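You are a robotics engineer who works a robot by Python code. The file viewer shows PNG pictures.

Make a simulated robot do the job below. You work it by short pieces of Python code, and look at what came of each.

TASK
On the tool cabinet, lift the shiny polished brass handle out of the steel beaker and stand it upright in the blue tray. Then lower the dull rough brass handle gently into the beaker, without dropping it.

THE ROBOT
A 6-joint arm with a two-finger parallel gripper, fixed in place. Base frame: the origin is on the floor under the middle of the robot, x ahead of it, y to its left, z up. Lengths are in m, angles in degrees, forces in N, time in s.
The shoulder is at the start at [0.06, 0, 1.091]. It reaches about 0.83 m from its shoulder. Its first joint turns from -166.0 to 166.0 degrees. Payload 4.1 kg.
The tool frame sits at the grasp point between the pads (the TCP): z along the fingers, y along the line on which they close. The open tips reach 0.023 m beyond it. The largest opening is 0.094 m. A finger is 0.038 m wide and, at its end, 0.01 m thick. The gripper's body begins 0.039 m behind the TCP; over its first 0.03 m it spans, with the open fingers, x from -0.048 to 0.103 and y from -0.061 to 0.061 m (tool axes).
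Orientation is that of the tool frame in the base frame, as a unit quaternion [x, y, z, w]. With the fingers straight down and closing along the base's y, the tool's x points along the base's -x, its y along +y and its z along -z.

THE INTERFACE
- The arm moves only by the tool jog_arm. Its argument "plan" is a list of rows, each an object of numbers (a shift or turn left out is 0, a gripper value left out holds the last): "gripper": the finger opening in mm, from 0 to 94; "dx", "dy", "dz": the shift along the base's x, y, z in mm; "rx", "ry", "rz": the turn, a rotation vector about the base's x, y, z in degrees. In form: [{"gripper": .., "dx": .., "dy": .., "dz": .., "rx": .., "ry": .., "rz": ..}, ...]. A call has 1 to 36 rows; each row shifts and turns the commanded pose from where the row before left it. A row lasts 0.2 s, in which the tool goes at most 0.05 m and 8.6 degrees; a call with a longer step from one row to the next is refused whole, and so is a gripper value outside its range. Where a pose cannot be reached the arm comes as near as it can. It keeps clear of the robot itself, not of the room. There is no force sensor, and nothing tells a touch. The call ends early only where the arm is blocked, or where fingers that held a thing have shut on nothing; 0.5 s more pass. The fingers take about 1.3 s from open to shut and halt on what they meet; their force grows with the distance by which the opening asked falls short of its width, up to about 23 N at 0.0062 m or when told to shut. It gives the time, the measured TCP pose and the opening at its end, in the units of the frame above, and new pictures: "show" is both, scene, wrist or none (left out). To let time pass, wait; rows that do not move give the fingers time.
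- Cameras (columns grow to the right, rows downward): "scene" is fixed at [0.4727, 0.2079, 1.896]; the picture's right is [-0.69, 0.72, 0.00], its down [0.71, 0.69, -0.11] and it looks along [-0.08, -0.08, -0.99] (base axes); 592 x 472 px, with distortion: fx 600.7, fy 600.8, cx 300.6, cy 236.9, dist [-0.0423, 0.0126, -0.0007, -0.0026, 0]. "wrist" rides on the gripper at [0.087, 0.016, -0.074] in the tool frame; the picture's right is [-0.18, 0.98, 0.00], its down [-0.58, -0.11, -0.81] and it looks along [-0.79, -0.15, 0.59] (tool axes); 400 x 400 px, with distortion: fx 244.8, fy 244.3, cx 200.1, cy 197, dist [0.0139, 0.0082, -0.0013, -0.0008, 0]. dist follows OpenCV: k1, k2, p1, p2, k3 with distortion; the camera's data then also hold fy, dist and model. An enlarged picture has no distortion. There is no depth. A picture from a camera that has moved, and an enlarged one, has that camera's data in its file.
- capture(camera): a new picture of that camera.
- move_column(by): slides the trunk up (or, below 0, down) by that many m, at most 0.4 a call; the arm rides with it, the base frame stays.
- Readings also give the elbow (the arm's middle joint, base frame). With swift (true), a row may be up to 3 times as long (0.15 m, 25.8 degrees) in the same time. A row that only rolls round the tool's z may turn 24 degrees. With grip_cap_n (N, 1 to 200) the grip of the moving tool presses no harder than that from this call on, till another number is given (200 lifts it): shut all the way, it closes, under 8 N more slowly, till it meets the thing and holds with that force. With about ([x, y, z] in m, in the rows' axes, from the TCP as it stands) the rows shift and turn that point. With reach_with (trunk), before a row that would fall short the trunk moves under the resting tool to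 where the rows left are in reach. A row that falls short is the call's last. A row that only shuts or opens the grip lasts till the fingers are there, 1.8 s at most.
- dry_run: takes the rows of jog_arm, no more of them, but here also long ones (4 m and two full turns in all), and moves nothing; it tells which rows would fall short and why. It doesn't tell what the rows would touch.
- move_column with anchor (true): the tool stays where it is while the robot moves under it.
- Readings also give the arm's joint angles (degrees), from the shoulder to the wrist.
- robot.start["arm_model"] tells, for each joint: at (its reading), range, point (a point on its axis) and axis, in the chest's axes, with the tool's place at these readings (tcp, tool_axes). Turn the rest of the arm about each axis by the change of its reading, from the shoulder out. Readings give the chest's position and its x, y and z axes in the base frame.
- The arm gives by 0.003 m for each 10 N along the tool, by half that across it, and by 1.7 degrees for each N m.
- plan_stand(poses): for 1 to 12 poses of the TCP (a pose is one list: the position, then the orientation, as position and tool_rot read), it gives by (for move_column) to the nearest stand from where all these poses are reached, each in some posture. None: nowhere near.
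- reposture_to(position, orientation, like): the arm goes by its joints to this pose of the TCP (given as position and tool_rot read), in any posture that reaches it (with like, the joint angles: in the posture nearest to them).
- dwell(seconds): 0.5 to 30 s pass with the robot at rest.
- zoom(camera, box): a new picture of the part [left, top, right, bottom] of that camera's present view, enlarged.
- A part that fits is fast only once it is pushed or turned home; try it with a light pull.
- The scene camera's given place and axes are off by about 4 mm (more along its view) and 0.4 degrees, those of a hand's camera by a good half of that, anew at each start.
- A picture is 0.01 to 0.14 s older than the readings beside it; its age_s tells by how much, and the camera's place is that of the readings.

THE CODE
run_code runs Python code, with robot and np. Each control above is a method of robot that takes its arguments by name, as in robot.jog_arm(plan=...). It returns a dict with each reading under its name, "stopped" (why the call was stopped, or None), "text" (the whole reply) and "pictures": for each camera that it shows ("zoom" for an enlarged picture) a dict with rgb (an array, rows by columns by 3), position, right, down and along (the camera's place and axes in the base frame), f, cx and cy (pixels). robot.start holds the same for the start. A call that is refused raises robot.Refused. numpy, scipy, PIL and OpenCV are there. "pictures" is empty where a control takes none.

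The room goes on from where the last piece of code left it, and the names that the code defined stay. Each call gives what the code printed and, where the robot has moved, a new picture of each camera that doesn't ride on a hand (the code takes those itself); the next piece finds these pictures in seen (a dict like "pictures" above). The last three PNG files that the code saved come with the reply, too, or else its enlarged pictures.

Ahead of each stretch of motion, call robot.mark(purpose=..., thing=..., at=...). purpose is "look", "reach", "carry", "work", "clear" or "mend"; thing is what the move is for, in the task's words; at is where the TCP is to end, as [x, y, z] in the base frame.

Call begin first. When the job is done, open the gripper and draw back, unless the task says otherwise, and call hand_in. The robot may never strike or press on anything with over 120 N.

Request:
begin()

```text
The code runs in /workdir/runs/start0.
clock: 0.0
position: [0.2857, 0.0816, 1.3203]
tool_rot: [0.001, 1.0, 0.0, 0.0]
gripper_width: 0.0941
joint angles: [-19.8, -21.8, 0.0, 100.4, 0.0, 101.5, 19.8]
elbow: [-0.0155, -0.03, 1.3955]
trunk travel left (down, up): [-0.521, 0.069]
chest position: [-0.0002, -0.0008, 1.0913]
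chest axes: [[1.0, 0.0, 0.0], [0.0, 1.0, -0.0001], [0.0, 0.0001, 1.0]]
at 0 s; pictures: scene
```

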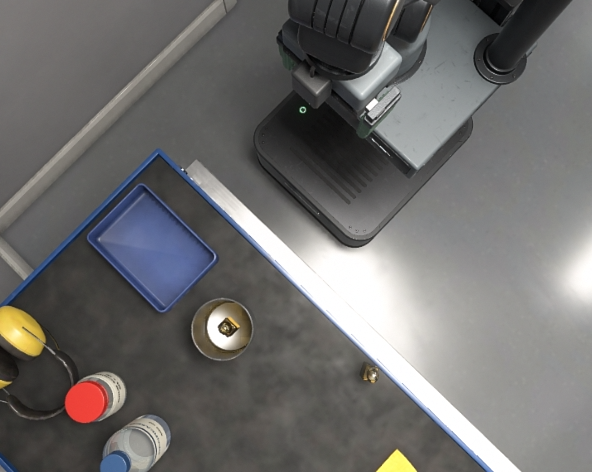

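```python
from PIL import Image
print(robot.start.keys())
for k,v in robot.start.items():
    if k!='pictures': print(k, v)
for k,v in robot.start['pictures'].items():
    print(k,{a:b for a,b in v.items() if a!='rgb'})
z1=robot.zoom(camera='scene',box=[175,280,275,380])
z2=robot.zoom(camera='scene',box=[330,333,410,413])
w=robot.capture(camera='wrist')
print(z1['text']); print(w['text'])
for n,z in (('z1',z1),('z2',z2)):
    p=z['pictures']['zoom']; print({a:b for a,b in p.items() if a!='rgb'},p['rgb'].shape)
    Image.fromarray(p['rgb']).save(n+'.png')
Image.fromarray(w['pictures']['wrist']['rgb']).resize((800,800)).save('w.png')
```

```text
dict_keys(['stopped', 'text', 'clock', 'position', 'tool_rot', 'gripper_width', 'joint angles', 'elbow', 'trunk travel left (down, up)', 'chest position', 'chest axes', 'pictures', 'arm_model'])
stopped None
text clock: 0.0
position: [0.2857, 0.0816, 1.3203]
tool_rot: [0.001, 1.0, 0.0, 0.0]
gripper_width: 0.0941
joint angles: [-19.8, -21.8, 0.0, 100.4, 0.0, 101.5, 19.8]
elbow: [-0.0155, -0.03, 1.3955]
trunk travel left (down, up): [-0.521, 0.069]
chest position: [-0.0002, -0.0008, 1.0913]
chest axes: [[1.0, 0.0, 0.0], [0.0, 1.0, -0.0001], [0.0, 0.0001, 1.0]]
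clock 0.0
position [0.2857, 0.0816, 1.3203]
tool_rot [0.001, 1.0, 0.0, 0.0]
gripper_width 0.0941
joint angles [-19.8, -21.8, 0.0, 100.4, 0.0, 101.5, 19.8]
elbow [-0.0155, -0.03, 1.3955]
trunk travel left (down, up) [-0.521, 0.069]
chest position [-0.0002, -0.0008, 1.0913]
chest axes [[1.0, 0.0, 0.0], [0.0, 1.0, -0.0001], [0.0, 0.0001, 1.0]]
arm_model {'at': [-19.78, -21.82, 0.0, 100.37, 0.0, 101.46, 19.78], 'range': [[-164.0, 164.0], [-84.0, 118.0], [0.0, 0.0], [2.0, 147.0], [-164.0, 164.0], [-115.0, 115.0], [-172.0, 172.0]], 'point': [[0.06, -0.0001, -0.1608], [0.06, -0.0001, 0.0001], [0.0273, -0.0119, 0.087], [-0.0175, -0.028, 0.3033], [0.0752, 0.0053, 0.3602], [0.2864, 0.0813, 0.4057], [0.2864, 0.0813, 0.3357]], 'axis': [[0.0, 0.0001, -1.0], [-0.3384, 0.941, 0.0001], [0.0, 0.0, 0.0], [-0.3384, 0.941, 0.0001], [0.9223, 0.3316, 0.1985], [-0.3383, 0.941, 0.0], [-0.0001, -0.0001, -1.0]], 'slides': [False, False, False, False, False, False, False], 'tcp': [0.2864, 0.0813, 0.2287], 'tool_axes': [[-1.0, 0.0001, 0.0001], [0.0001, 1.0, -0.0001], [-0.0001, -0.0001, -1.0]]}
scene {'position': array([0.4727, 0.2079, 1.896 ]), 'right': array([-0.6949,  0.7191,  0.    ]), 'down': array([ 0.7145,  0.6905, -0.1125]), 'along': array([-0.0809, -0.0782, -0.9937]), 'f': 600.7, 'cx': 300.6, 'cy': 236.9, 'fy': 600.8, 'dist': array([-0.0423,  0.0126, -0.0007, -0.0026,  0.    ]), 'model': 'radial', 'age_s': 0.105}
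wrist {'position': array([0.1997, 0.0969, 1.394 ]), 'right': array([ 1.857e-01,  9.826e-01, -9.000e-04]), 'down': array([ 0.5816, -0.1092,  0.8061]), 'along': array([ 0.792 , -0.1502, -0.5918]), 'f': 244.8, 'cx': 200.1, 'cy': 197.0, 'fy': 244.3, 'dist': array([ 0.0139,  0.0082, -0.0013, -0.0008,  0.    ]), 'model': 'radial', 'age_s': 0.04}
4.74 times; it has an f, cx and cy of its own
taken
{'position': array([0.4727, 0.2079, 1.896 ]), 'right': array([-0.6949,  0.7191,  0.    ]), 'down': array([ 0.7145,  0.6905, -0.1125]), 'along': array([-0.0809, -0.0782, -0.9937]), 'f': 2845.7, 'cx': 654.5, 'cy': -204.2, 'age_s': 0.105} (476, 592, 3)
{'position': array([0.4727, 0.2079, 1.896 ]), 'right': array([-0.6949,  0.7191,  0.    ]), 'down': array([ 0.7145,  0.6905, -0.1125]), 'along': array([-0.0809, -0.0782, -0.9937]), 'f': 3534.5, 'cx': -115.3, 'cy': -566.6, 'age_s': 0.105} (476, 592, 3)
at 0 s; pictures: z1.png, z2.png, w.png
```

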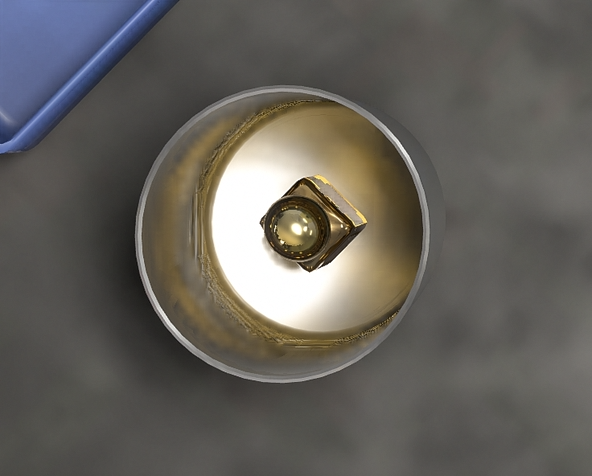

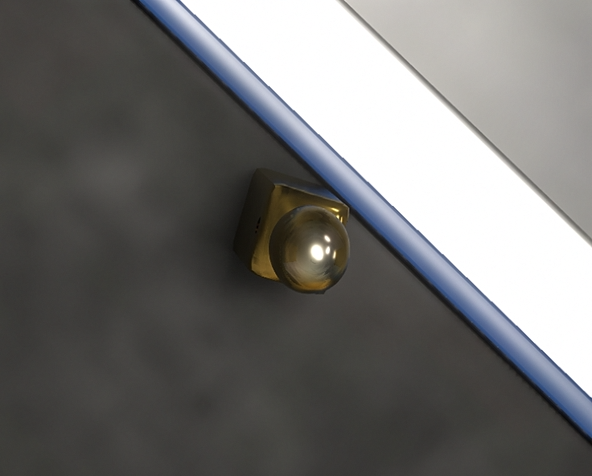

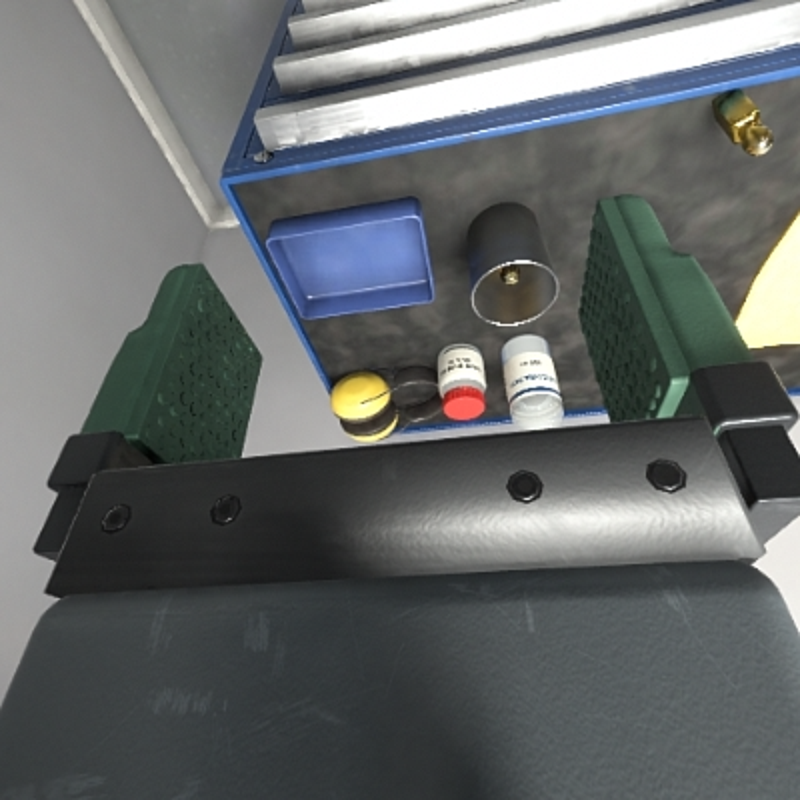

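```python
import cv2
S=robot.start['pictures']['scene']; W0=w['pictures']['wrist']
Z1=z1['pictures']['zoom']; Z2=z2['pictures']['zoom']
def zm(cam,box,name):
    p=robot.zoom(camera=cam,box=box)['pictures']['zoom']
    Image.fromarray(p['rgb']).save(name+'.png'); print(name,{a:b for a,b in p.items() if a in('f','cx','cy')},p['rgb'].shape)
    return p
WZ1=zm('wrist',[220,95,295,170],'wz1')
WZ2=zm('wrist',[333,28,400,95],'wz2')
WZ3=zm('wrist',[100,60,230,190],'wz3')
def ray(p,u,v):
    if 'dist' in p:
        K=np.array([[p['f'],0,p['cx']],[0,p['fy'],p['cy']],[0,0,1.]])
        x,y=cv2.undistortPoints(np.array([[[u,v]]],float),K,np.array(p['dist']))[0,0]
    else: x=(u-p['cx'])/p['f']; y=(v-p['cy'])/p['f']
    d=np.array(p['along'])+x*np.array(p['right'])+y*np.array(p['down'])
    return np.array(p['position']),d/np.linalg.norm(d)
def atz(p,u,v,z):
    o,d=ray(p,u,v); return o+d*(z-o[2])/d[2]
def tri(*obs):
    A=np.zeros((3,3));b=np.zeros(3);rs=[ray(*o) for o in obs]
    for o,d in rs:
        M=np.eye(3)-np.outer(d,d);A+=M;b+=M@o
    x=np.linalg.solve(A,b)
    return x.round(4),[round(float(np.linalg.norm(np.cross(x-o,d))),4) for o,d in rs]
def proj(p,X):
    X=np.atleast_2d(X)-np.array(p['position'])
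    c=np.stack([X@np.array(p['right']),X@np.array(p['down']),X@np.array(p['along'])],1)
    if 'dist' in p:
        K=np.array([[p['f'],0,p['cx']],[0,p['fy'],p['cy']],[0,0,1.]])
        return cv2.projectPoints(c,np.zeros(3),np.zeros(3),K,np.array(p['dist']))[0][:,0]
    return np.stack([p['cx']+p['f']*c[:,0]/c[:,2],p['cy']+p['f']*c[:,1]/c[:,2]],1)
```

```text
wz1 {'f': 1307.7, 'cx': -106.0, 'cy': 543.7} (400, 400, 3)
wz2 {'f': 1478.5, 'cx': -789.8, 'cy': 1005.3} (400, 400, 3)
wz3 {'f': 755.0, 'cx': 307.6, 'cy': 420.8} (400, 400, 3)
at 0 s; pictures: wz1.png, wz2.png, wz3.png
```

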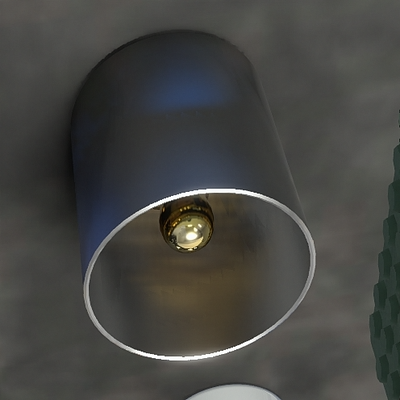

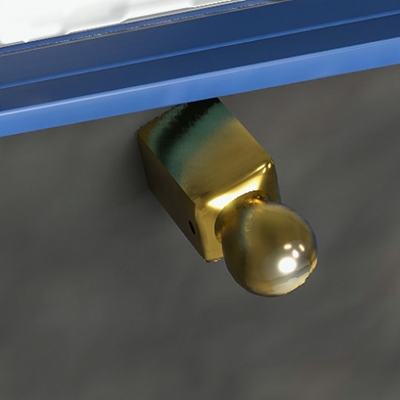

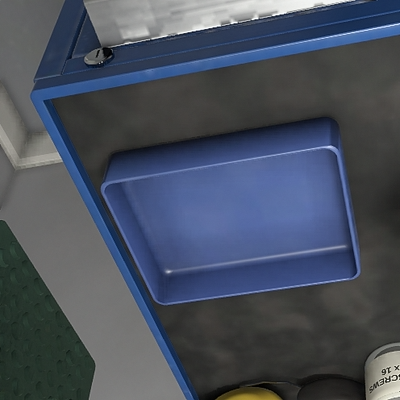

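```python
print('ball2',tri((Z2,310,249),(WZ2,270,249)))
print('ball1',tri((Z1,295,229),(WZ1,188,229)))
print('cab corner',tri((S,159,150),(WZ3,32,94)))
Z3=zm('scene',[75,170,235,325],'z3')
# rim fit
from scipy.optimize import least_squares
rimS=[(139,235),(283,88),(427,235),(283,380),(181,131),(385,131),(181,337),(385,337)]
rimW=[(85,286),(312,258),(215,191),(180,358),(130,211),(275,204),(275,324),(110,335)]
def res(x):
    r=[]
    for p,pts in((Z1,rimS),(WZ1,rimW)):
        for u,v in pts:
            r.append(np.linalg.norm(atz(p,u,v,x[2])[:2]-x[:2])-x[3])
    return r
s=least_squares(res,[.6,.1,.95,.045]);print(s.x,np.round(s.fun,4))
Z1b=zm('scene',[205,305,250,350],'z1b')
Image.fromarray(WZ2['rgb']).resize((1000,1000),Image.BICUBIC).save('wz2b.png')
```

```text
ball2 (array([0.473 , 0.3624, 0.9565]), [0.0001, 0.0001])
ball1 (array([0.5792, 0.1495, 0.9643]), [0.0005, 0.0005])
cab corner (array([ 0.4517, -0.1493,  0.8924]), [0.0, 0.0])
z3 {'f': 1837.9, 'cx': 742.6, 'cy': 205.1} (476, 592, 3)
[0.57939779 0.14918963 0.99413943 0.0451052 ] [ 0.0001  0.0002 -0.0001  0.0001  0.0005 -0.0003 -0.0002  0.0003 -0.0005
  0.0004 -0.0011  0.0002  0.0017 -0.0007  0.0003 -0.0012]
z1b {'f': 6334.9, 'cx': 1067.5, 'cy': -718.7} (476, 592, 3)
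at 0 s; pictures: z3.png, z1b.png, wz2b.png
```

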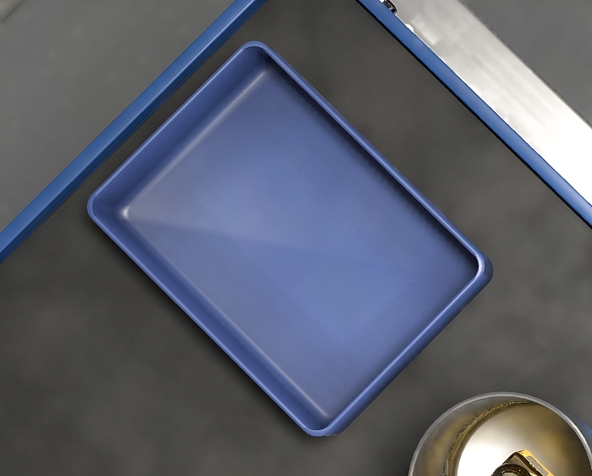

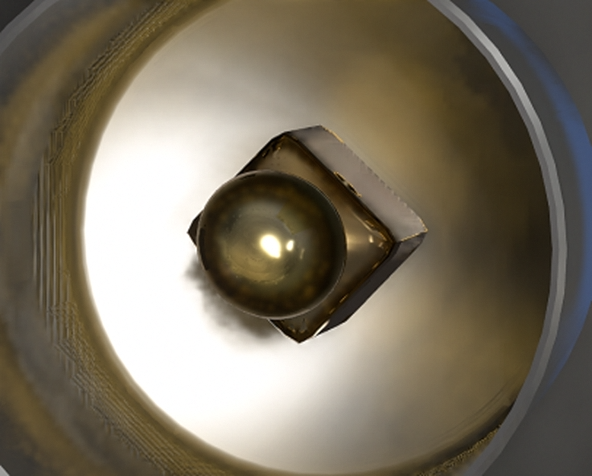

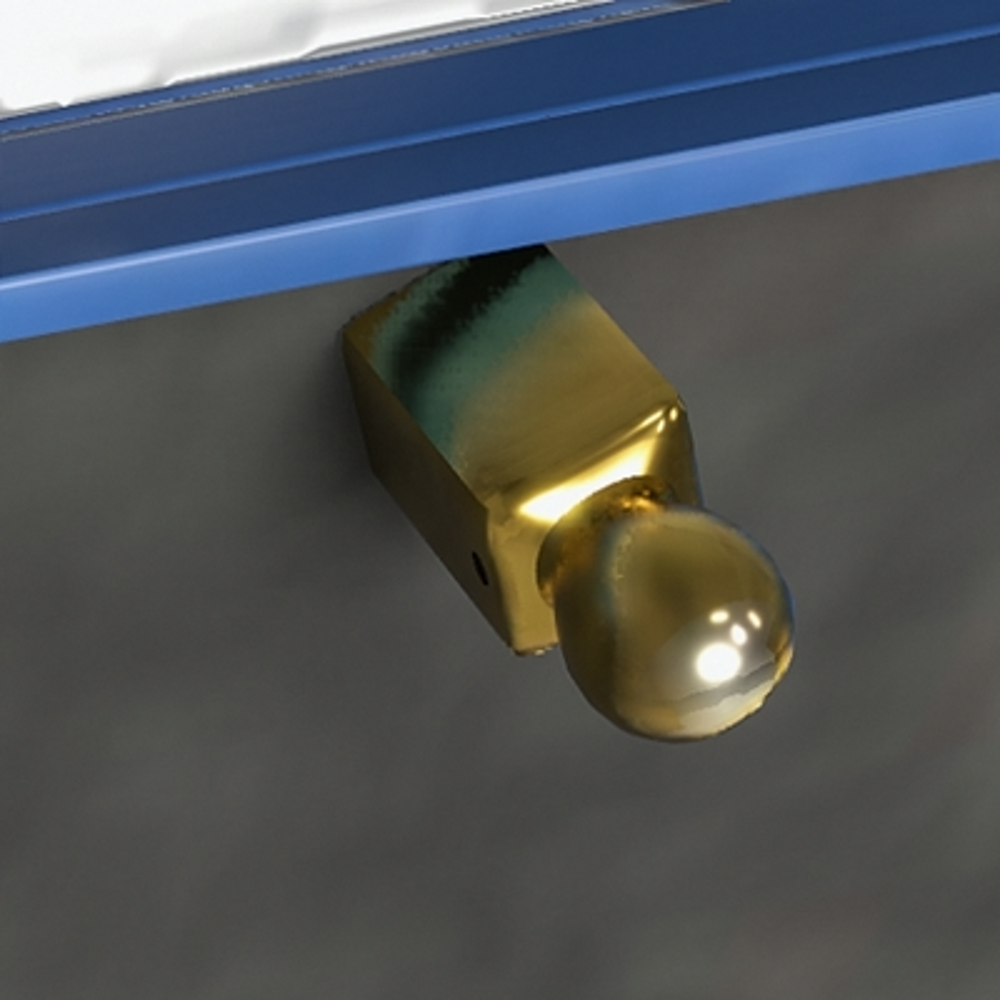

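```python
print('b1',tri((Z2,258,168),(WZ2,136.8,132)))
print('b2',tri((Z2,233,248),(WZ2,148.4,188)))
print('t1',tri((Z2,273,184),(WZ2,487/2.5,510/2.5)))
print('t2',tri((Z2,251,268),(WZ2,513/2.5,650/2.5)))
print('t3',tri((Z2,349,206),(WZ2,683/2.5,400/2.5)))
for a,b in(((252,42),(102,186)),((487,265),(337,149)),((318,435),(360,275)),((88,208),(158,305))):
    print('tray',tri((Z3,*a),(WZ3,*b)))
for z in (0.88,0.885,0.89,0.895,0.9):
    print(z,[np.linalg.norm(atz(WZ1,u,v,z)[:2]-s.x[:2]).round(4) for u,v in((175,30),(120,45),(225,38),(80,90))], np.linalg.norm(atz(Z1,446,205,z)[:2]-s.x[:2]).round(4))
for uv in ((286,132),(396,242),(300,343),(187,232)): print(atz(Z1b,*uv,0.94).round(4))
for uv in ((321,125),(428,231)): print(atz(Z1b,*uv,0.895).round(4))
print(atz(Z1b,272,244,0.964))
```

```text
b1 (array([0.467 , 0.3478, 0.8883]), [0.0, 0.0])
b2 (array([0.4879, 0.3583, 0.8856]), [0.0, 0.0])
t1 (array([0.4673, 0.3474, 0.9357]), [0.0004, 0.0004])
t2 (array([0.4876, 0.3583, 0.9329]), [0.0001, 0.0001])
t3 (array([0.4575, 0.3656, 0.9362]), [0.0002, 0.0002])
tray (array([ 0.5136, -0.1191,  0.9224]), [0.001, 0.001])
tray (array([0.5104, 0.0579, 0.9296]), [0.0008, 0.0008])
tray (array([0.6355, 0.0571, 0.924 ]), [0.0015, 0.0015])
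tray (array([ 0.6366, -0.118 ,  0.9248]), [0.0003, 0.0003])
0.88 [np.float64(0.0389), np.float64(0.0395), np.float64(0.0412), np.float64(0.0395)] 0.043
0.885 [np.float64(0.0421), np.float64(0.0426), np.float64(0.0433), np.float64(0.0412)] 0.0434
0.89 [np.float64(0.0453), np.float64(0.0458), np.float64(0.0455), np.float64(0.0431)] 0.0437
0.895 [np.float64(0.0485), np.float64(0.0491), np.float64(0.0479), np.float64(0.0453)] 0.0441
0.9 [np.float64(0.0518), np.float64(0.0523), np.float64(0.0505), np.float64(0.0476)] 0.0445
[0.5682 0.1376 0.94  ]
[0.5683 0.1609 0.94  ]
[0.5889 0.1611 0.94  ]
[0.589  0.1374 0.94  ]
[0.5681 0.1375 0.895 ]
[0.5682 0.1611 0.895 ]
[0.57868211 0.1492886  0.964     ]
at 0 s; pictures: none, as the robot has not moved
```

```python
F1=zm('wrist',[270,90,400,220],'f1')
F2=zm('wrist',[10,120,150,260],'f2')
F3=zm('scene',[260,10,420,150],'f3')
Image.fromarray(F1['rgb']).resize((1000,1000),Image.BICUBIC).save('f1.png')
Image.fromarray(F2['rgb']).resize((1000,1000),Image.BICUBIC).save('f2.png')
```

```text
f1 {'f': 755.0, 'cx': -212.4, 'cy': 328.7} (400, 400, 3)
f2 {'f': 700.0, 'cx': 539.6, 'cy': 219.6} (400, 400, 3)
f3 {'f': 2018.8, 'cx': 161.4, 'cy': 768.1} (476, 592, 3)
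at 0 s; pictures: f3.png, f1.png, f2.png
```

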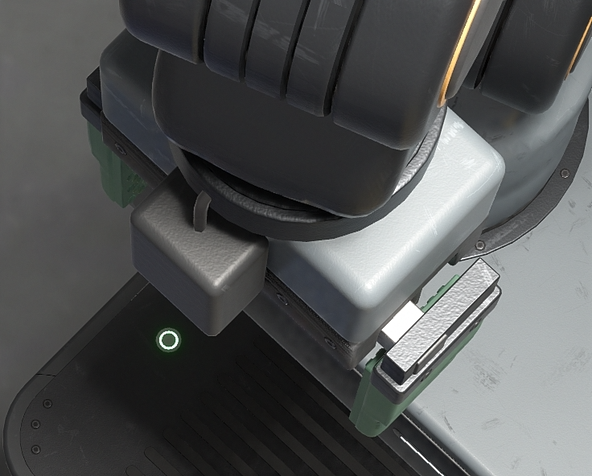

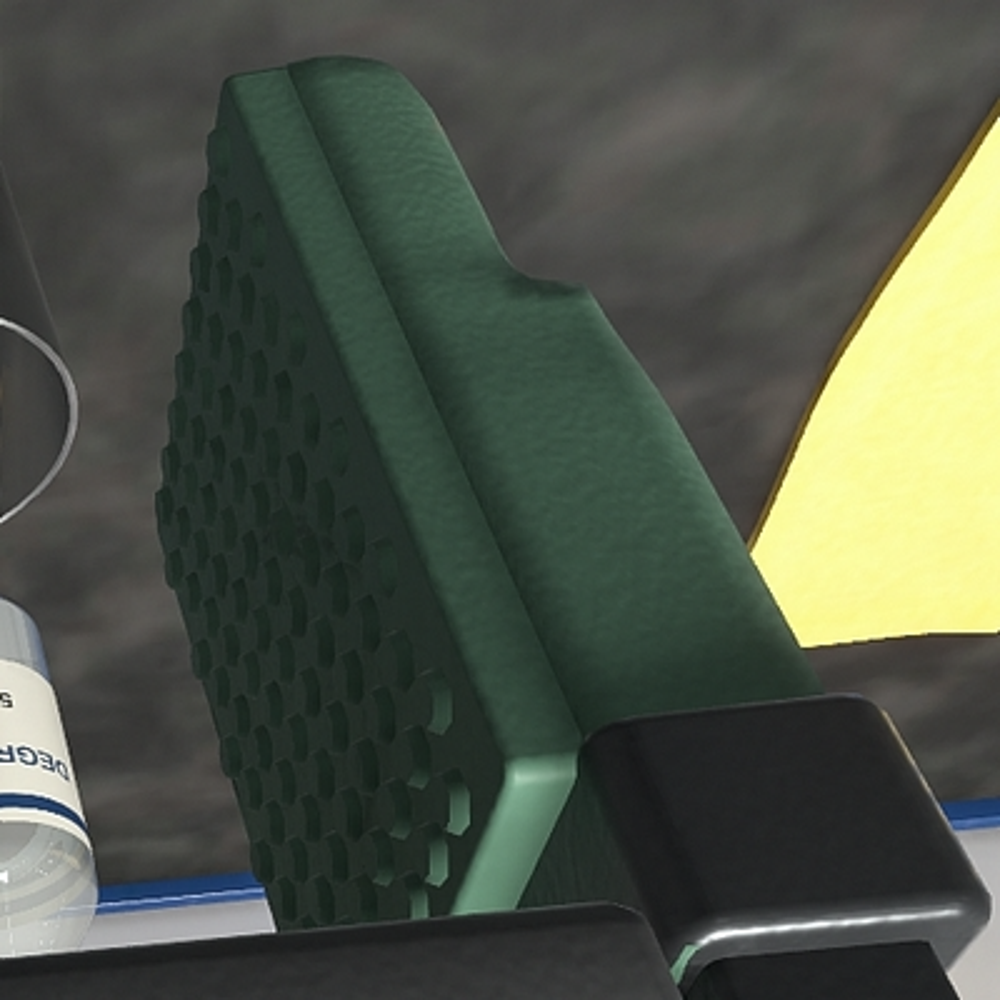

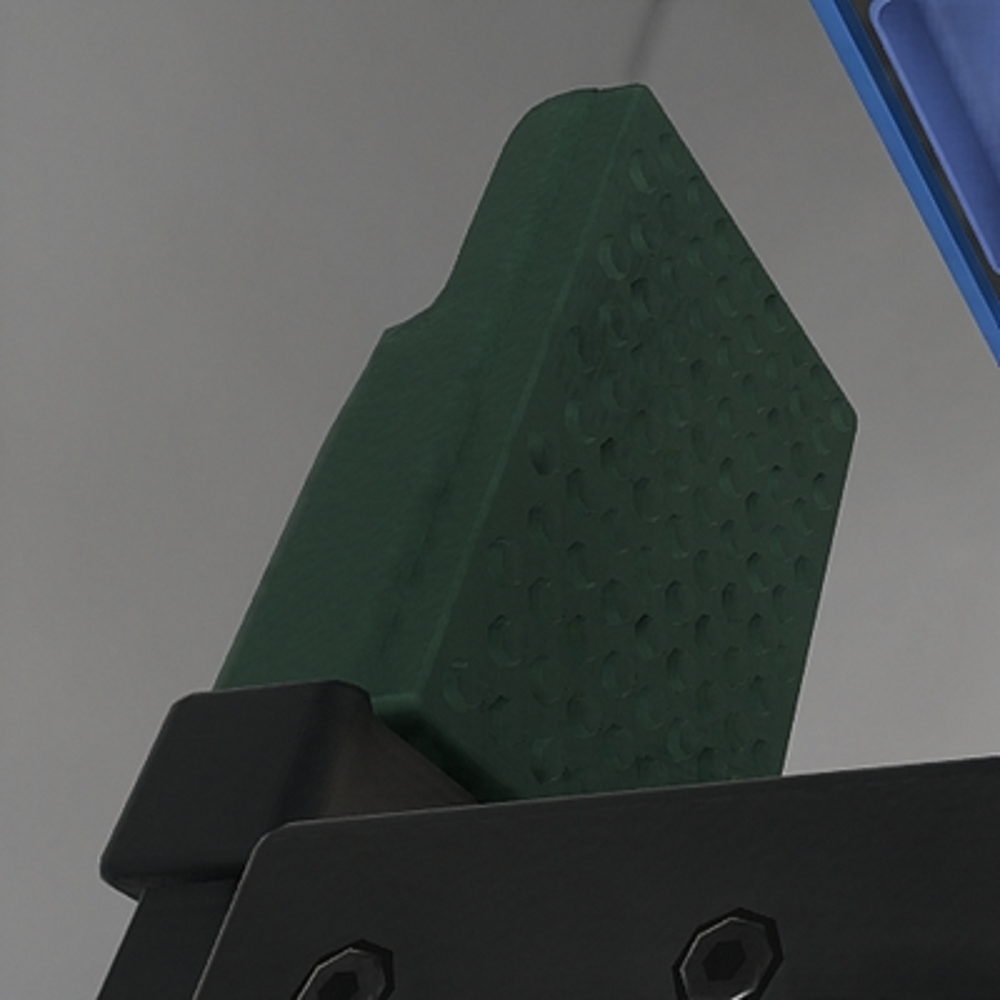

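```python
from scipy.spatial.transform import Rotation as R
P0=np.array(robot.start['position']);R0=R.from_quat(robot.start['tool_rot'])
def toolpt(p,u,v,ax,val,P=P0,Rr=R0):
    o,d=ray(p,u,v);o=Rr.inv().apply(o-P);d=Rr.inv().apply(d);return (o+d*(val-o[ax])/d[ax]).round(4)
for uv in((226,78),(400,70),(510,262),(588,290),(820,692),(508,758),(885,705),(990,900)):
    print(uv,toolpt(F1,uv[0]/2.5,uv[1]/2.5,0,0.019))
print(toolpt(F1,226/2.5,78/2.5,1,0.047),toolpt(F1,156/2.5,510/2.5,1,0.047),toolpt(F1,508/2.5,758/2.5,1,0.047))
print(toolpt(F2,647/2.5,86/2.5,1,-0.047),toolpt(F2,858/2.5,418/2.5,1,-0.047),toolpt(F2,420/2.5,698/2.5,1,-0.047))
print(robot.dry_run(plan=[{'dx':293,'dy':68,'dz':-270},{'dz':-80},{'dz':120},{'dy':-180},{'dz':-125},{'dz':90},{'dx':-100,'dy':393,'rz':28},{'dz':-90}])['text'])
```

```text
(226, 78) [0.019  0.0455 0.0221]
(400, 70) [0.019  0.0542 0.0203]
(510, 262) [0.019  0.0547 0.0036]
(588, 290) [0.019  0.0574 0.0008]
(820, 692) [ 0.019   0.0578 -0.0246]
(508, 758) [ 0.019   0.0455 -0.0262]
(885, 705) [ 0.019   0.0598 -0.0255]
(990, 900) [ 0.019   0.0595 -0.0348]
[0.0156 0.047  0.0269] [-0.0211  0.047   0.0281] [ 0.0157  0.047  -0.0239]
[ 0.0178 -0.047   0.0235] [-0.018  -0.047   0.0236] [ 0.018  -0.047  -0.0259]
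every row is in reach
at 0 s; pictures: scene
```

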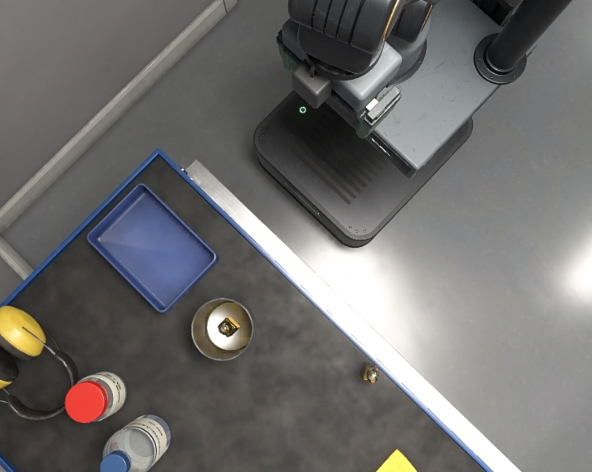

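```python
def bez(ctrl,n=400):
    c=np.array(ctrl,float);t=np.linspace(0,1,n)[:,None,None];p=np.repeat(c[None],n,0)
    while p.shape[1]>1: p=p[:,:-1]*(1-t)+p[:,1:]*t
    return p[:,0]
def rows_from(path,n,rz=0,grip=None,rzwin=(0,1),gwin=(0,0.7),ease=0.3):
    L=np.r_[0,np.cumsum(np.linalg.norm(np.diff(path,axis=0),axis=1))]
    t=(np.arange(n)+.5)/n; v=np.minimum(1,np.minimum(t,1-t)/ease); v=np.sin(v*np.pi/2)
    sfr=np.r_[0,np.cumsum(v)]/v.sum()
    pts=np.stack([np.interp(sfr*L[-1],L,path[:,i]) for i in range(3)],1)
    a=np.clip((sfr-rzwin[0])/(rzwin[1]-rzwin[0]),0,1);a=a*a*(3-2*a)*rz
    rows=[]
    for i in range(n):
        d=(pts[i+1]-pts[i])*1000
        r={'dx':float(d[0]),'dy':float(d[1]),'dz':float(d[2]),'rz':float(a[i+1]-a[i])}
        if grip is not None and sfr[i+1]>gwin[0]: r['gripper']=float(grip)
        rows.append(r)
    return rows
cmd=np.array([0.286,0.0815,1.320])
tgt=np.array([0.579,0.1493,1.035])
rows=rows_from(bez([cmd,[0.50,0.131,1.24],[0.579,0.1493,1.16],tgt]),13,grip=36)
print([round(np.linalg.norm([r['dx'],r['dy'],r['dz']])) for r in rows])
robot.mark(purpose='reach',thing='shiny polished brass handle',at=[0.579,0.1493,0.972])
r=robot.jog_arm(plan=rows,show='wrist');cmd=tgt.copy();print(r['text'])
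W1=r['pictures']['wrist'];Image.fromarray(W1['rgb']).resize((800,800),Image.BICUBIC).save('w1.png')
print(proj(W1,[0.579,0.1493,0.9643]))
```

```text
[9, 25, 37, 43, 44, 44, 44, 44, 44, 43, 37, 25, 9]
clock: 3.0
position: [0.5776, 0.1494, 1.0337]
tool_rot: [0.001, 1.0, -0.001, -0.001]
gripper_width: 0.0356
joint angles: [-16.1, 37.4, 0.0, 77.1, -0.1, 65.7, 16.2]
elbow: [0.2718, 0.061, 1.3149]
joints allow a turn about the tool's z of: [150.0, -180.0]
trunk travel left (down, up): [-0.521, 0.069]
chest position: [-0.0001, -0.0007, 1.0913]
chest axes: [[1.0, 0.0, -0.0001], [0.0, 1.0, -0.0002], [0.0001, 0.0002, 1.0]]
[[199.17858467  99.18986077]]
at 3 s; pictures: scene, w1.png
```

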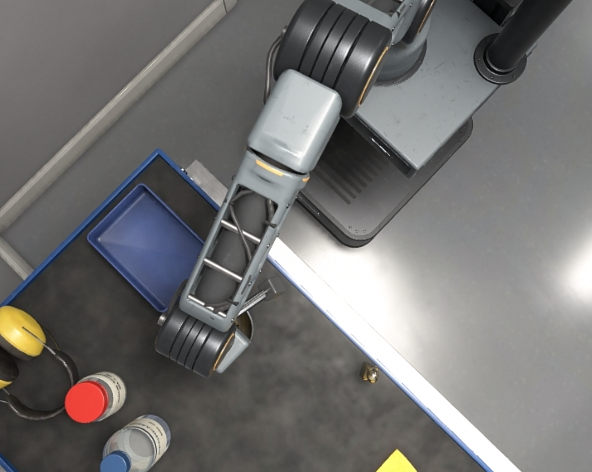

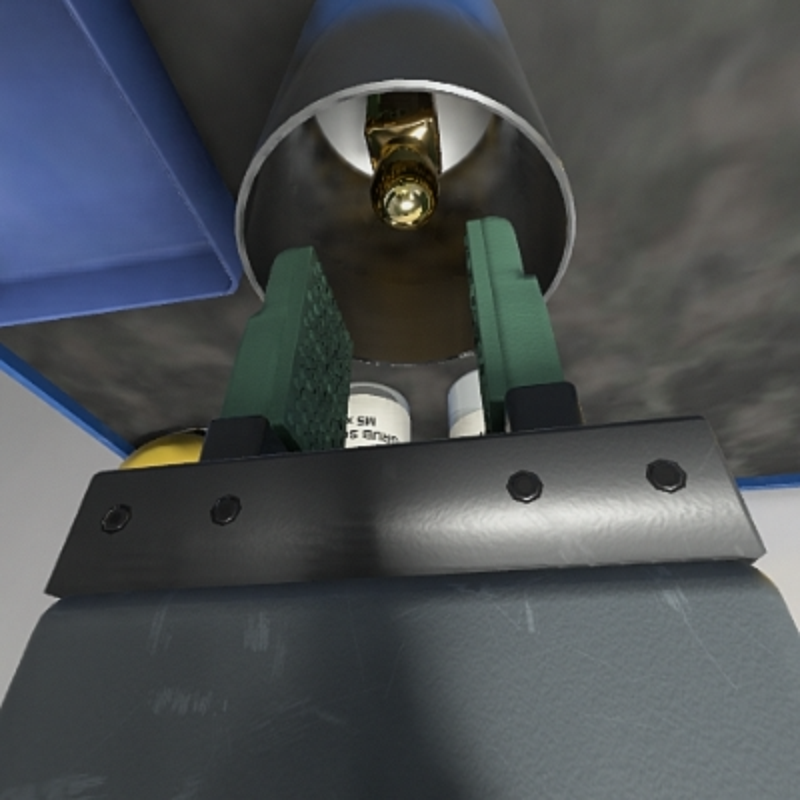

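```python
A1=zm('wrist',[165,35,245,125],'a1')
Image.fromarray(A1['rgb']).resize((1000,1000),Image.BICUBIC).save('a1.png')
rimW1=[(239,225),(572,220),(405,84),(300,117),(510,119),(262,162),(553,165),(400,364),(555,282),(255,282)]
rimW1=[(u/2-.25,v/2-.25) for u,v in rimW1]
def res(x,sets):
    r=[]
    for p,pts in sets:
        for u,v in pts:
            r.append(np.linalg.norm(atz(p,u,v,x[2])[:2]-x[:2])-x[3])
    return r
for sets in ([(Z1,rimS),(W1,rimW1)],[(WZ1,rimW),(W1,rimW1)]):
    s=least_squares(res,[.58,.15,.99,.045],args=(sets,));print(s.x,np.round(s.fun,4))
print(tri((Z1b,272,244),(W1,202.3,98.5)),tri((WZ1,188,229),(W1,202.3,98.5)))
```

```text
a1 {'f': 1103.4, 'cx': 177.8, 'cy': 724.2} (400, 400, 3)
[0.57961974 0.15023201 0.99481193 0.04501437] [ 0.0007  0.0012 -0.0005 -0.0008  0.0016  0.0001 -0.0004 -0.0006 -0.0006
  0.0011  0.0003 -0.0003  0.     -0.0013  0.0003 -0.0001  0.0006 -0.0011]
[0.58146824 0.15026385 0.99217761 0.0455796 ] [ 0.0001 -0.0006 -0.0013 -0.0001  0.0021 -0.0014 -0.0007 -0.0009  0.0002
  0.0012  0.0005  0.0001  0.0001 -0.0008  0.0003  0.0006  0.0008 -0.0002]
(array([0.5787, 0.1503, 0.9645]), [0.001, 0.001]) (array([0.5812, 0.1506, 0.9613]), [0.0005, 0.0005])
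at 3 s; pictures: a1.png
```

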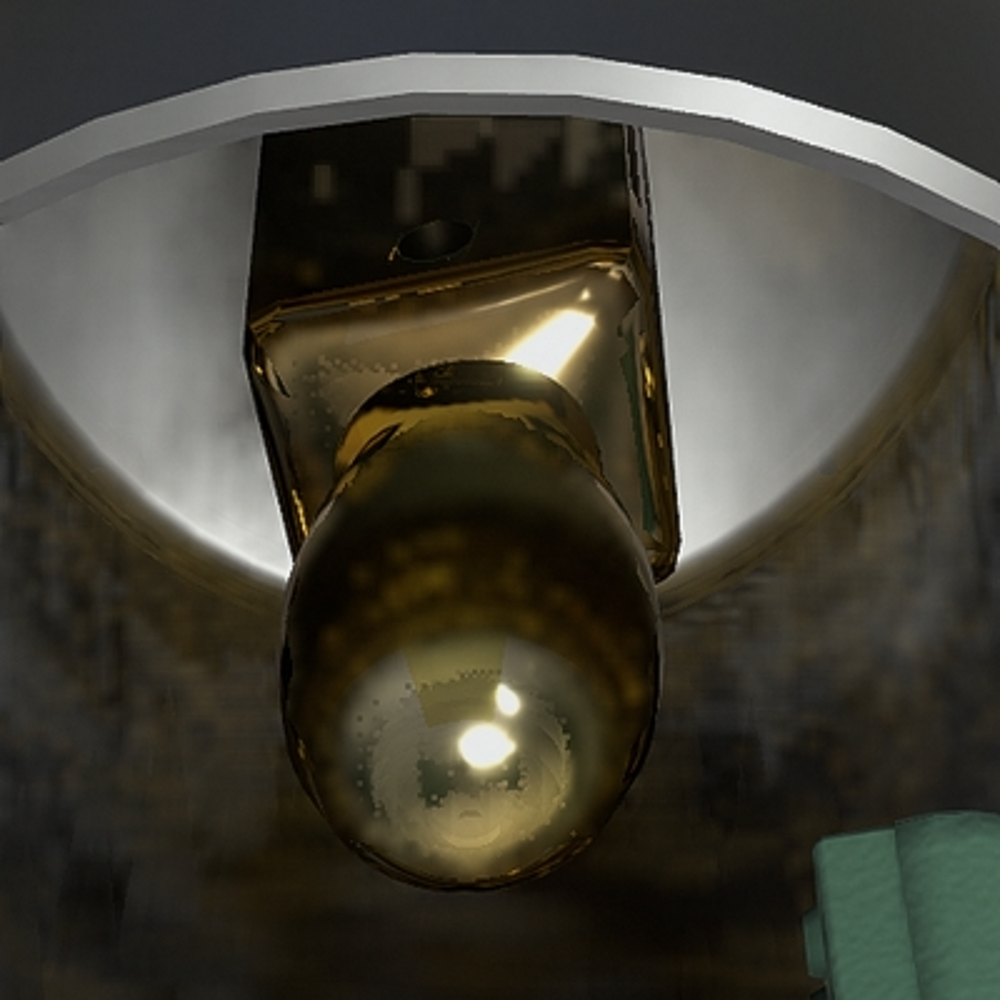

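```python
for a,b in (((250,325),(286,132)),((635,245),(396,242)),((678,570),(300,343))):
    print(tri((A1,a[0]/2.5,a[1]/2.5),(Z1b,*b)))
P1=np.array(r['position']);R1=R.from_quat(r['tool_rot'])
print(toolpt(A1,813/2.5,842/2.5,0,0.018,P1,R1),toolpt(W1,313/2-.25,247/2-.25,0,0.018,P1,R1))
o,d=ray(A1,471/2.5,670/2.5); print(o,d)
print(tri((Z1b,272,244),(A1,471/2.5,670/2.5)))
# beaker floor edge
for z in (0.888,0.891,0.894,0.897):
    print(z,[np.linalg.norm(atz(A1,u/2.5,v/2.5,z)[:2]-[0.5796,0.151]).round(4) for u,v in((20,350),(130,500),(270,590),(700,560),(850,440),(950,280))])
```

```text
(array([0.5689, 0.1385, 0.9362]), [0.0012, 0.0012])
(array([0.5685, 0.162 , 0.9371]), [0.0012, 0.0012])
(array([0.5892, 0.1621, 0.9365]), [0.0012, 0.0012])
[0.018  0.0193 0.0239] [ 0.018  -0.0169  0.0237]
[0.4916 0.1665 1.1071] [ 0.51090055 -0.08822154 -0.85510092]
(array([0.5792, 0.1502, 0.9604]), [0.0012, 0.0012])
0.888 [np.float64(0.0383), np.float64(0.0393), np.float64(0.0396), np.float64(0.039), np.float64(0.039), np.float64(0.0389)]
0.891 [np.float64(0.0372), np.float64(0.0379), np.float64(0.038), np.float64(0.0374), np.float64(0.0377), np.float64(0.038)]
0.894 [np.float64(0.0362), np.float64(0.0365), np.float64(0.0363), np.float64(0.0358), np.float64(0.0365), np.float64(0.0372)]
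0.897 [np.float64(0.0353), np.float64(0.0351), np.float64(0.0347), np.float64(0.0343), np.float64(0.0353), np.float64(0.0364)]
at 3 s; pictures: none, as the robot has not moved
```

```python
d=np.array([0.0015,0.0008,-0.066])
rows=rows_from(bez([[0,0,0],[d[0],d[1],-0.015],[d[0],d[1],-0.03],d]),7)
r=robot.jog_arm(plan=rows+[{'gripper':0}],show='wrist');print(r['text'])
W2=r['pictures']['wrist'];Image.fromarray(W2['rgb']).resize((800,800),Image.BICUBIC).save('w2.png')
P2=np.array(r['position']);R2=R.from_quat(r['tool_rot'])
A2=zm('wrist',[130,60,270,200],'a2')
```

```text
clock: 5.6
position: [0.5804, 0.1497, 0.968]
tool_rot: [0.001, 1.0, -0.001, 0.0]
gripper_width: 0.0219
joint angles: [-16.1, 42.5, 0.0, 80.1, -0.1, 57.4, 16.2]
elbow: [0.2878, 0.064, 1.2973]
joints allow a turn about the tool's z of: [150.0, -180.0]
trunk travel left (down, up): [-0.521, 0.069]
chest position: [-0.0002, -0.0008, 1.0913]
chest axes: [[1.0, 0.0, 0.0], [0.0, 1.0, -0.0001], [0.0, 0.0001, 1.0]]
a2 {'f': 700.4, 'cx': 200.1, 'cy': 390.5} (400, 400, 3)
at 6 s; pictures: scene, w2.png, a2.png
```

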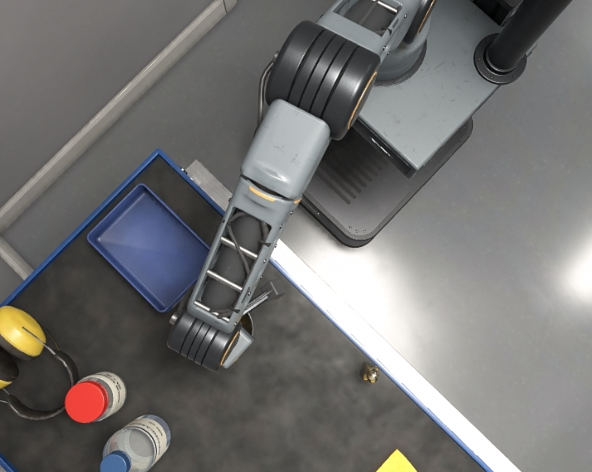

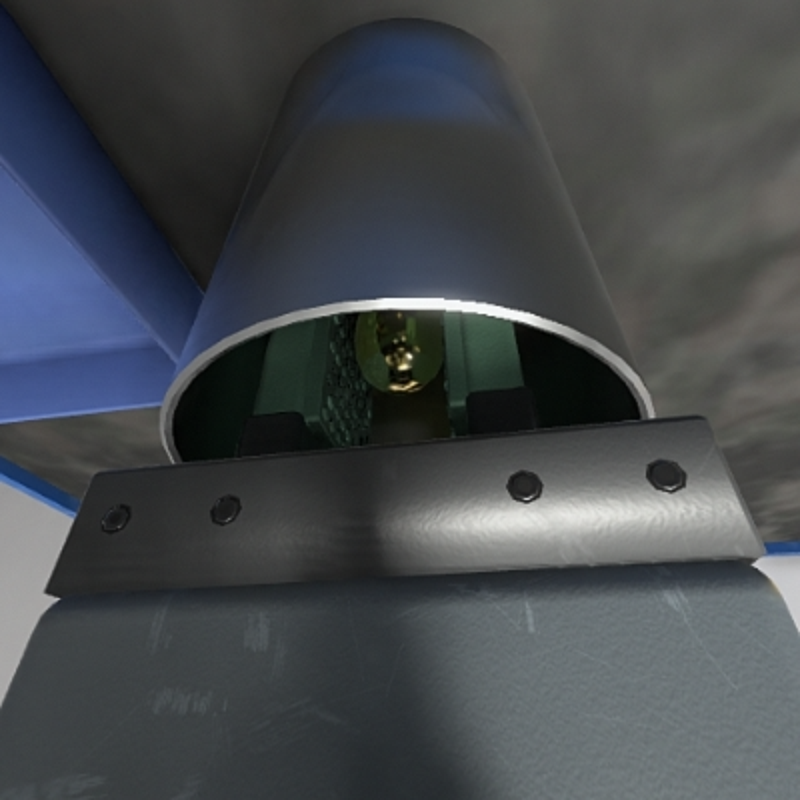

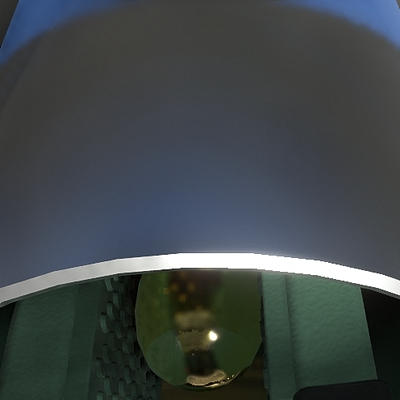

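```python
a=np.array([0.580,0.150,0.968]);b=a+[0,0,0.112];c=np.array([0.574,-0.030,1.04]);e=np.array([0.574,-0.030,0.985])
path=np.vstack([bez([a,b]),bez([b,b+[0,0,0.055],c+[0,0,0.10],c])[1:],bez([c,e])[1:]])
rows=rows_from(path,22)
print([round(np.linalg.norm([r['dx'],r['dy'],r['dz']])) for r in rows])
print(np.round(np.cumsum([[r['dx'],r['dy'],r['dz']] for r in rows],0)))
robot.mark(purpose='carry',thing='shiny polished brass handle',at=[0.574,-0.030,0.967])
r=robot.jog_arm(plan=rows,show='wrist');print(r['text'])
W3=r['pictures']['wrist'];Image.fromarray(W3['rgb']).resize((800,800),Image.BICUBIC).save('w3.png')
P3=np.array(r['position']);R3=R.from_quat(r['tool_rot'])
A3=zm('wrist',[130,60,270,200],'a3')
Image.fromarray(A3['rgb']).resize((1000,1000),Image.BICUBIC).save('a3.png')
```

```text
[3, 8, 13, 17, 21, 23, 24, 23, 23, 24, 24, 24, 24, 24, 24, 23, 23, 21, 17, 13, 8, 3]
[[   0.    0.    3.]
 [  -0.    0.   11.]
 [   0.    0.   24.]
 [   0.    0.   42.]
 [   0.    0.   62.]
 [   0.    0.   85.]
 [   0.    0.  109.]
 [  -0.   -8.  130.]
 [  -1.  -28.  143.]
 [  -2.  -50.  149.]
 [  -2.  -74.  151.]
 [  -3.  -97.  149.]
 [  -4. -120.  144.]
 [  -5. -142.  135.]
 [  -5. -161.  121.]
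 [  -6. -174.  101.]
 [  -6. -180.   79.]
 [  -6. -180.   59.]
 [  -6. -180.   41.]
 [  -6. -180.   28.]
 [  -6. -180.   20.]
 [  -6. -180.   17.]]
clock: 10.4
position: [0.5755, -0.0305, 0.9855]
tool_rot: [0.001, 1.0, -0.001, 0.0]
gripper_width: 0.0219
joint angles: [3.3, 36.7, 0.0, 87.1, -0.1, 56.3, -3.2]
elbow: [0.2749, -0.0118, 1.3207]
joints allow a turn about the tool's z of: [170.0, -170.0]
trunk travel left (down, up): [-0.521, 0.069]
chest position: [0.0, -0.0009, 1.0913]
chest axes: [[1.0, 0.0, -0.0002], [0.0, 1.0, 0.0], [0.0002, 0.0, 1.0]]
a3 {'f': 700.4, 'cx': 200.1, 'cy': 390.5} (400, 400, 3)
at 10 s; pictures: scene, w3.png, a3.png
```

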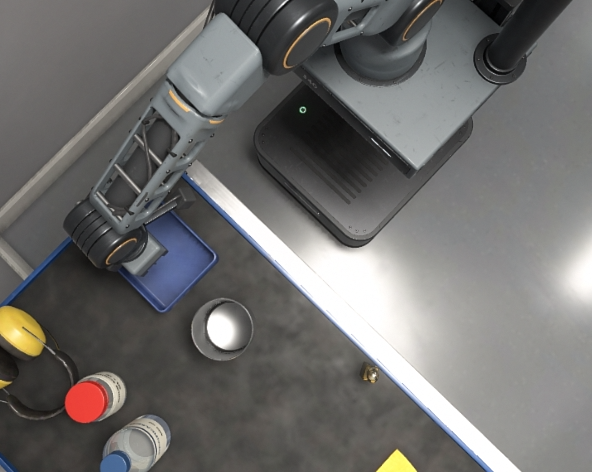

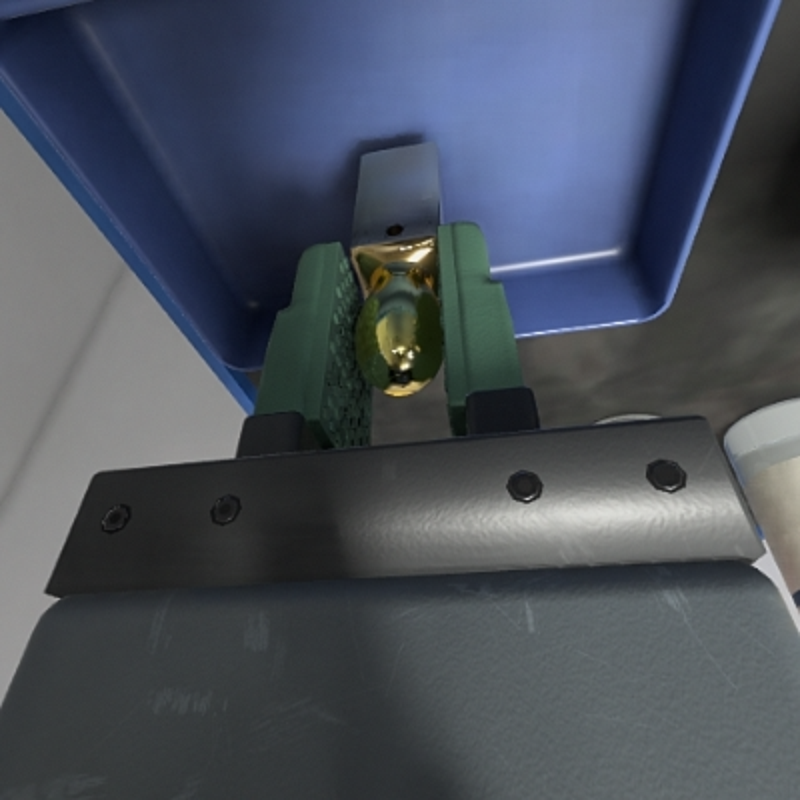

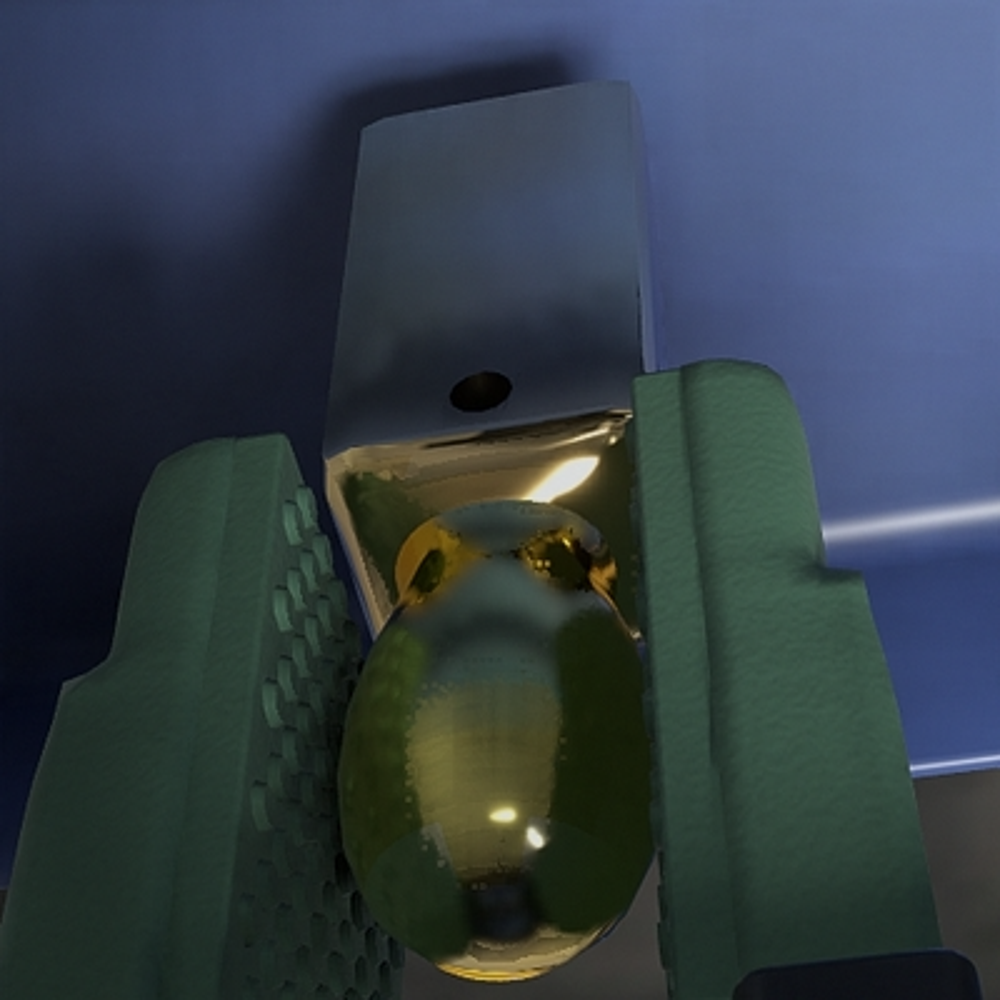

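```python
for x in (0.010,0.0117,0.013):
    print(x,[toolpt(A3,u/2.5,v/2.5,0,x,P3,R3) for u,v in((362,128),(630,82),(325,457),(633,410))])
# tray floor/fillet features
print('fillet',tri((Z3,125,213),(W3,252/2,305/2)),tri((WZ3,168,272),(W3,252/2,305/2)))
print('rim',tri((Z3,318,433),(W3,664/2,314/2)),tri((Z3,90,208),(W3,229/2,366/2)))
# beaker foot from W2
for z in (0.884,0.886,0.888,0.89,0.892):
    print(z,[np.linalg.norm(atz(W2,u/2-.25,v/2-.25,z)[:2]-[0.5798,0.151]).round(4) for u,v in((405,17),(340,33),(470,33))])
B1=zm('scene',[175,280,275,380],'b1')
```

```text
0.01 [array([ 0.01  , -0.0112,  0.0791]), array([0.01  , 0.0128, 0.0784]), array([ 0.01  , -0.0118,  0.0328]), array([0.01  , 0.011 , 0.0326])]
0.0117 [array([ 0.0117, -0.0106,  0.0757]), array([0.0117, 0.0129, 0.0751]), array([ 0.0117, -0.0112,  0.0304]), array([0.0117, 0.0111, 0.0303])]
0.013 [array([ 0.013 , -0.0101,  0.0732]), array([0.013 , 0.0129, 0.0725]), array([ 0.013 , -0.0107,  0.0287]), array([0.013 , 0.0111, 0.0285])]
fillet (array([ 0.6298, -0.1109,  0.8939]), [0.0006, 0.0006]) (array([ 0.6288, -0.1099,  0.8942]), [0.0006, 0.0006])
rim (array([0.6335, 0.0564, 0.9286]), [0.0011, 0.0011]) (array([ 0.6358, -0.1175,  0.9242]), [0.0004, 0.0004])
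0.884 [np.float64(0.0409), np.float64(0.0416), np.float64(0.041)]
0.886 [np.float64(0.0415), np.float64(0.0421), np.float64(0.0415)]
0.888 [np.float64(0.042), np.float64(0.0426), np.float64(0.042)]
0.89 [np.float64(0.0426), np.float64(0.0431), np.float64(0.0425)]
0.892 [np.float64(0.0432), np.float64(0.0435), np.float64(0.043)]
b1 {'f': 2845.7, 'cx': 654.5, 'cy': -204.2} (476, 592, 3)
at 10 s; pictures: b1.png
```

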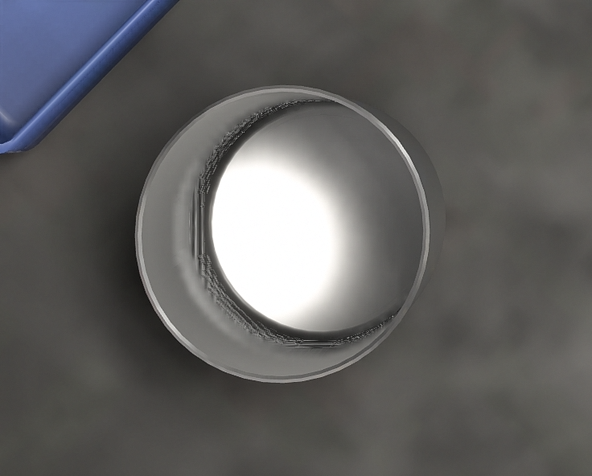

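```python
r=robot.jog_arm(plan=[{'dz':-3},{'dz':-5},{'dz':-4.5},{'dz':-3},{'dz':-2},{'dz':-1.3},{'dz':-0.7}],show='wrist');print(r['text'])
W4=r['pictures']['wrist']
P4=np.array(r['position']);R4=R.from_quat(r['tool_rot'])
A4=zm('wrist',[130,60,270,200],'a4')
Image.fromarray(A4['rgb']).resize((1000,1000),Image.BICUBIC).save('a4.png')
```

```text
clock: 12.0
position: [0.5746, -0.0303, 0.9688]
tool_rot: [0.001, 1.0, -0.001, 0.001]
gripper_width: 0.0219
joint angles: [3.3, 38.1, 0.0, 88.0, -0.1, 53.9, -3.2]
elbow: [0.2792, -0.0129, 1.3163]
joints allow a turn about the tool's z of: [170.0, -170.0]
trunk travel left (down, up): [-0.521, 0.069]
chest position: [-0.0003, -0.0008, 1.0913]
chest axes: [[1.0, 0.0001, 0.0001], [-0.0001, 1.0, -0.0001], [-0.0001, 0.0001, 1.0]]
a4 {'f': 700.4, 'cx': 200.1, 'cy': 390.5} (400, 400, 3)
at 12 s; pictures: scene, a4.png
```

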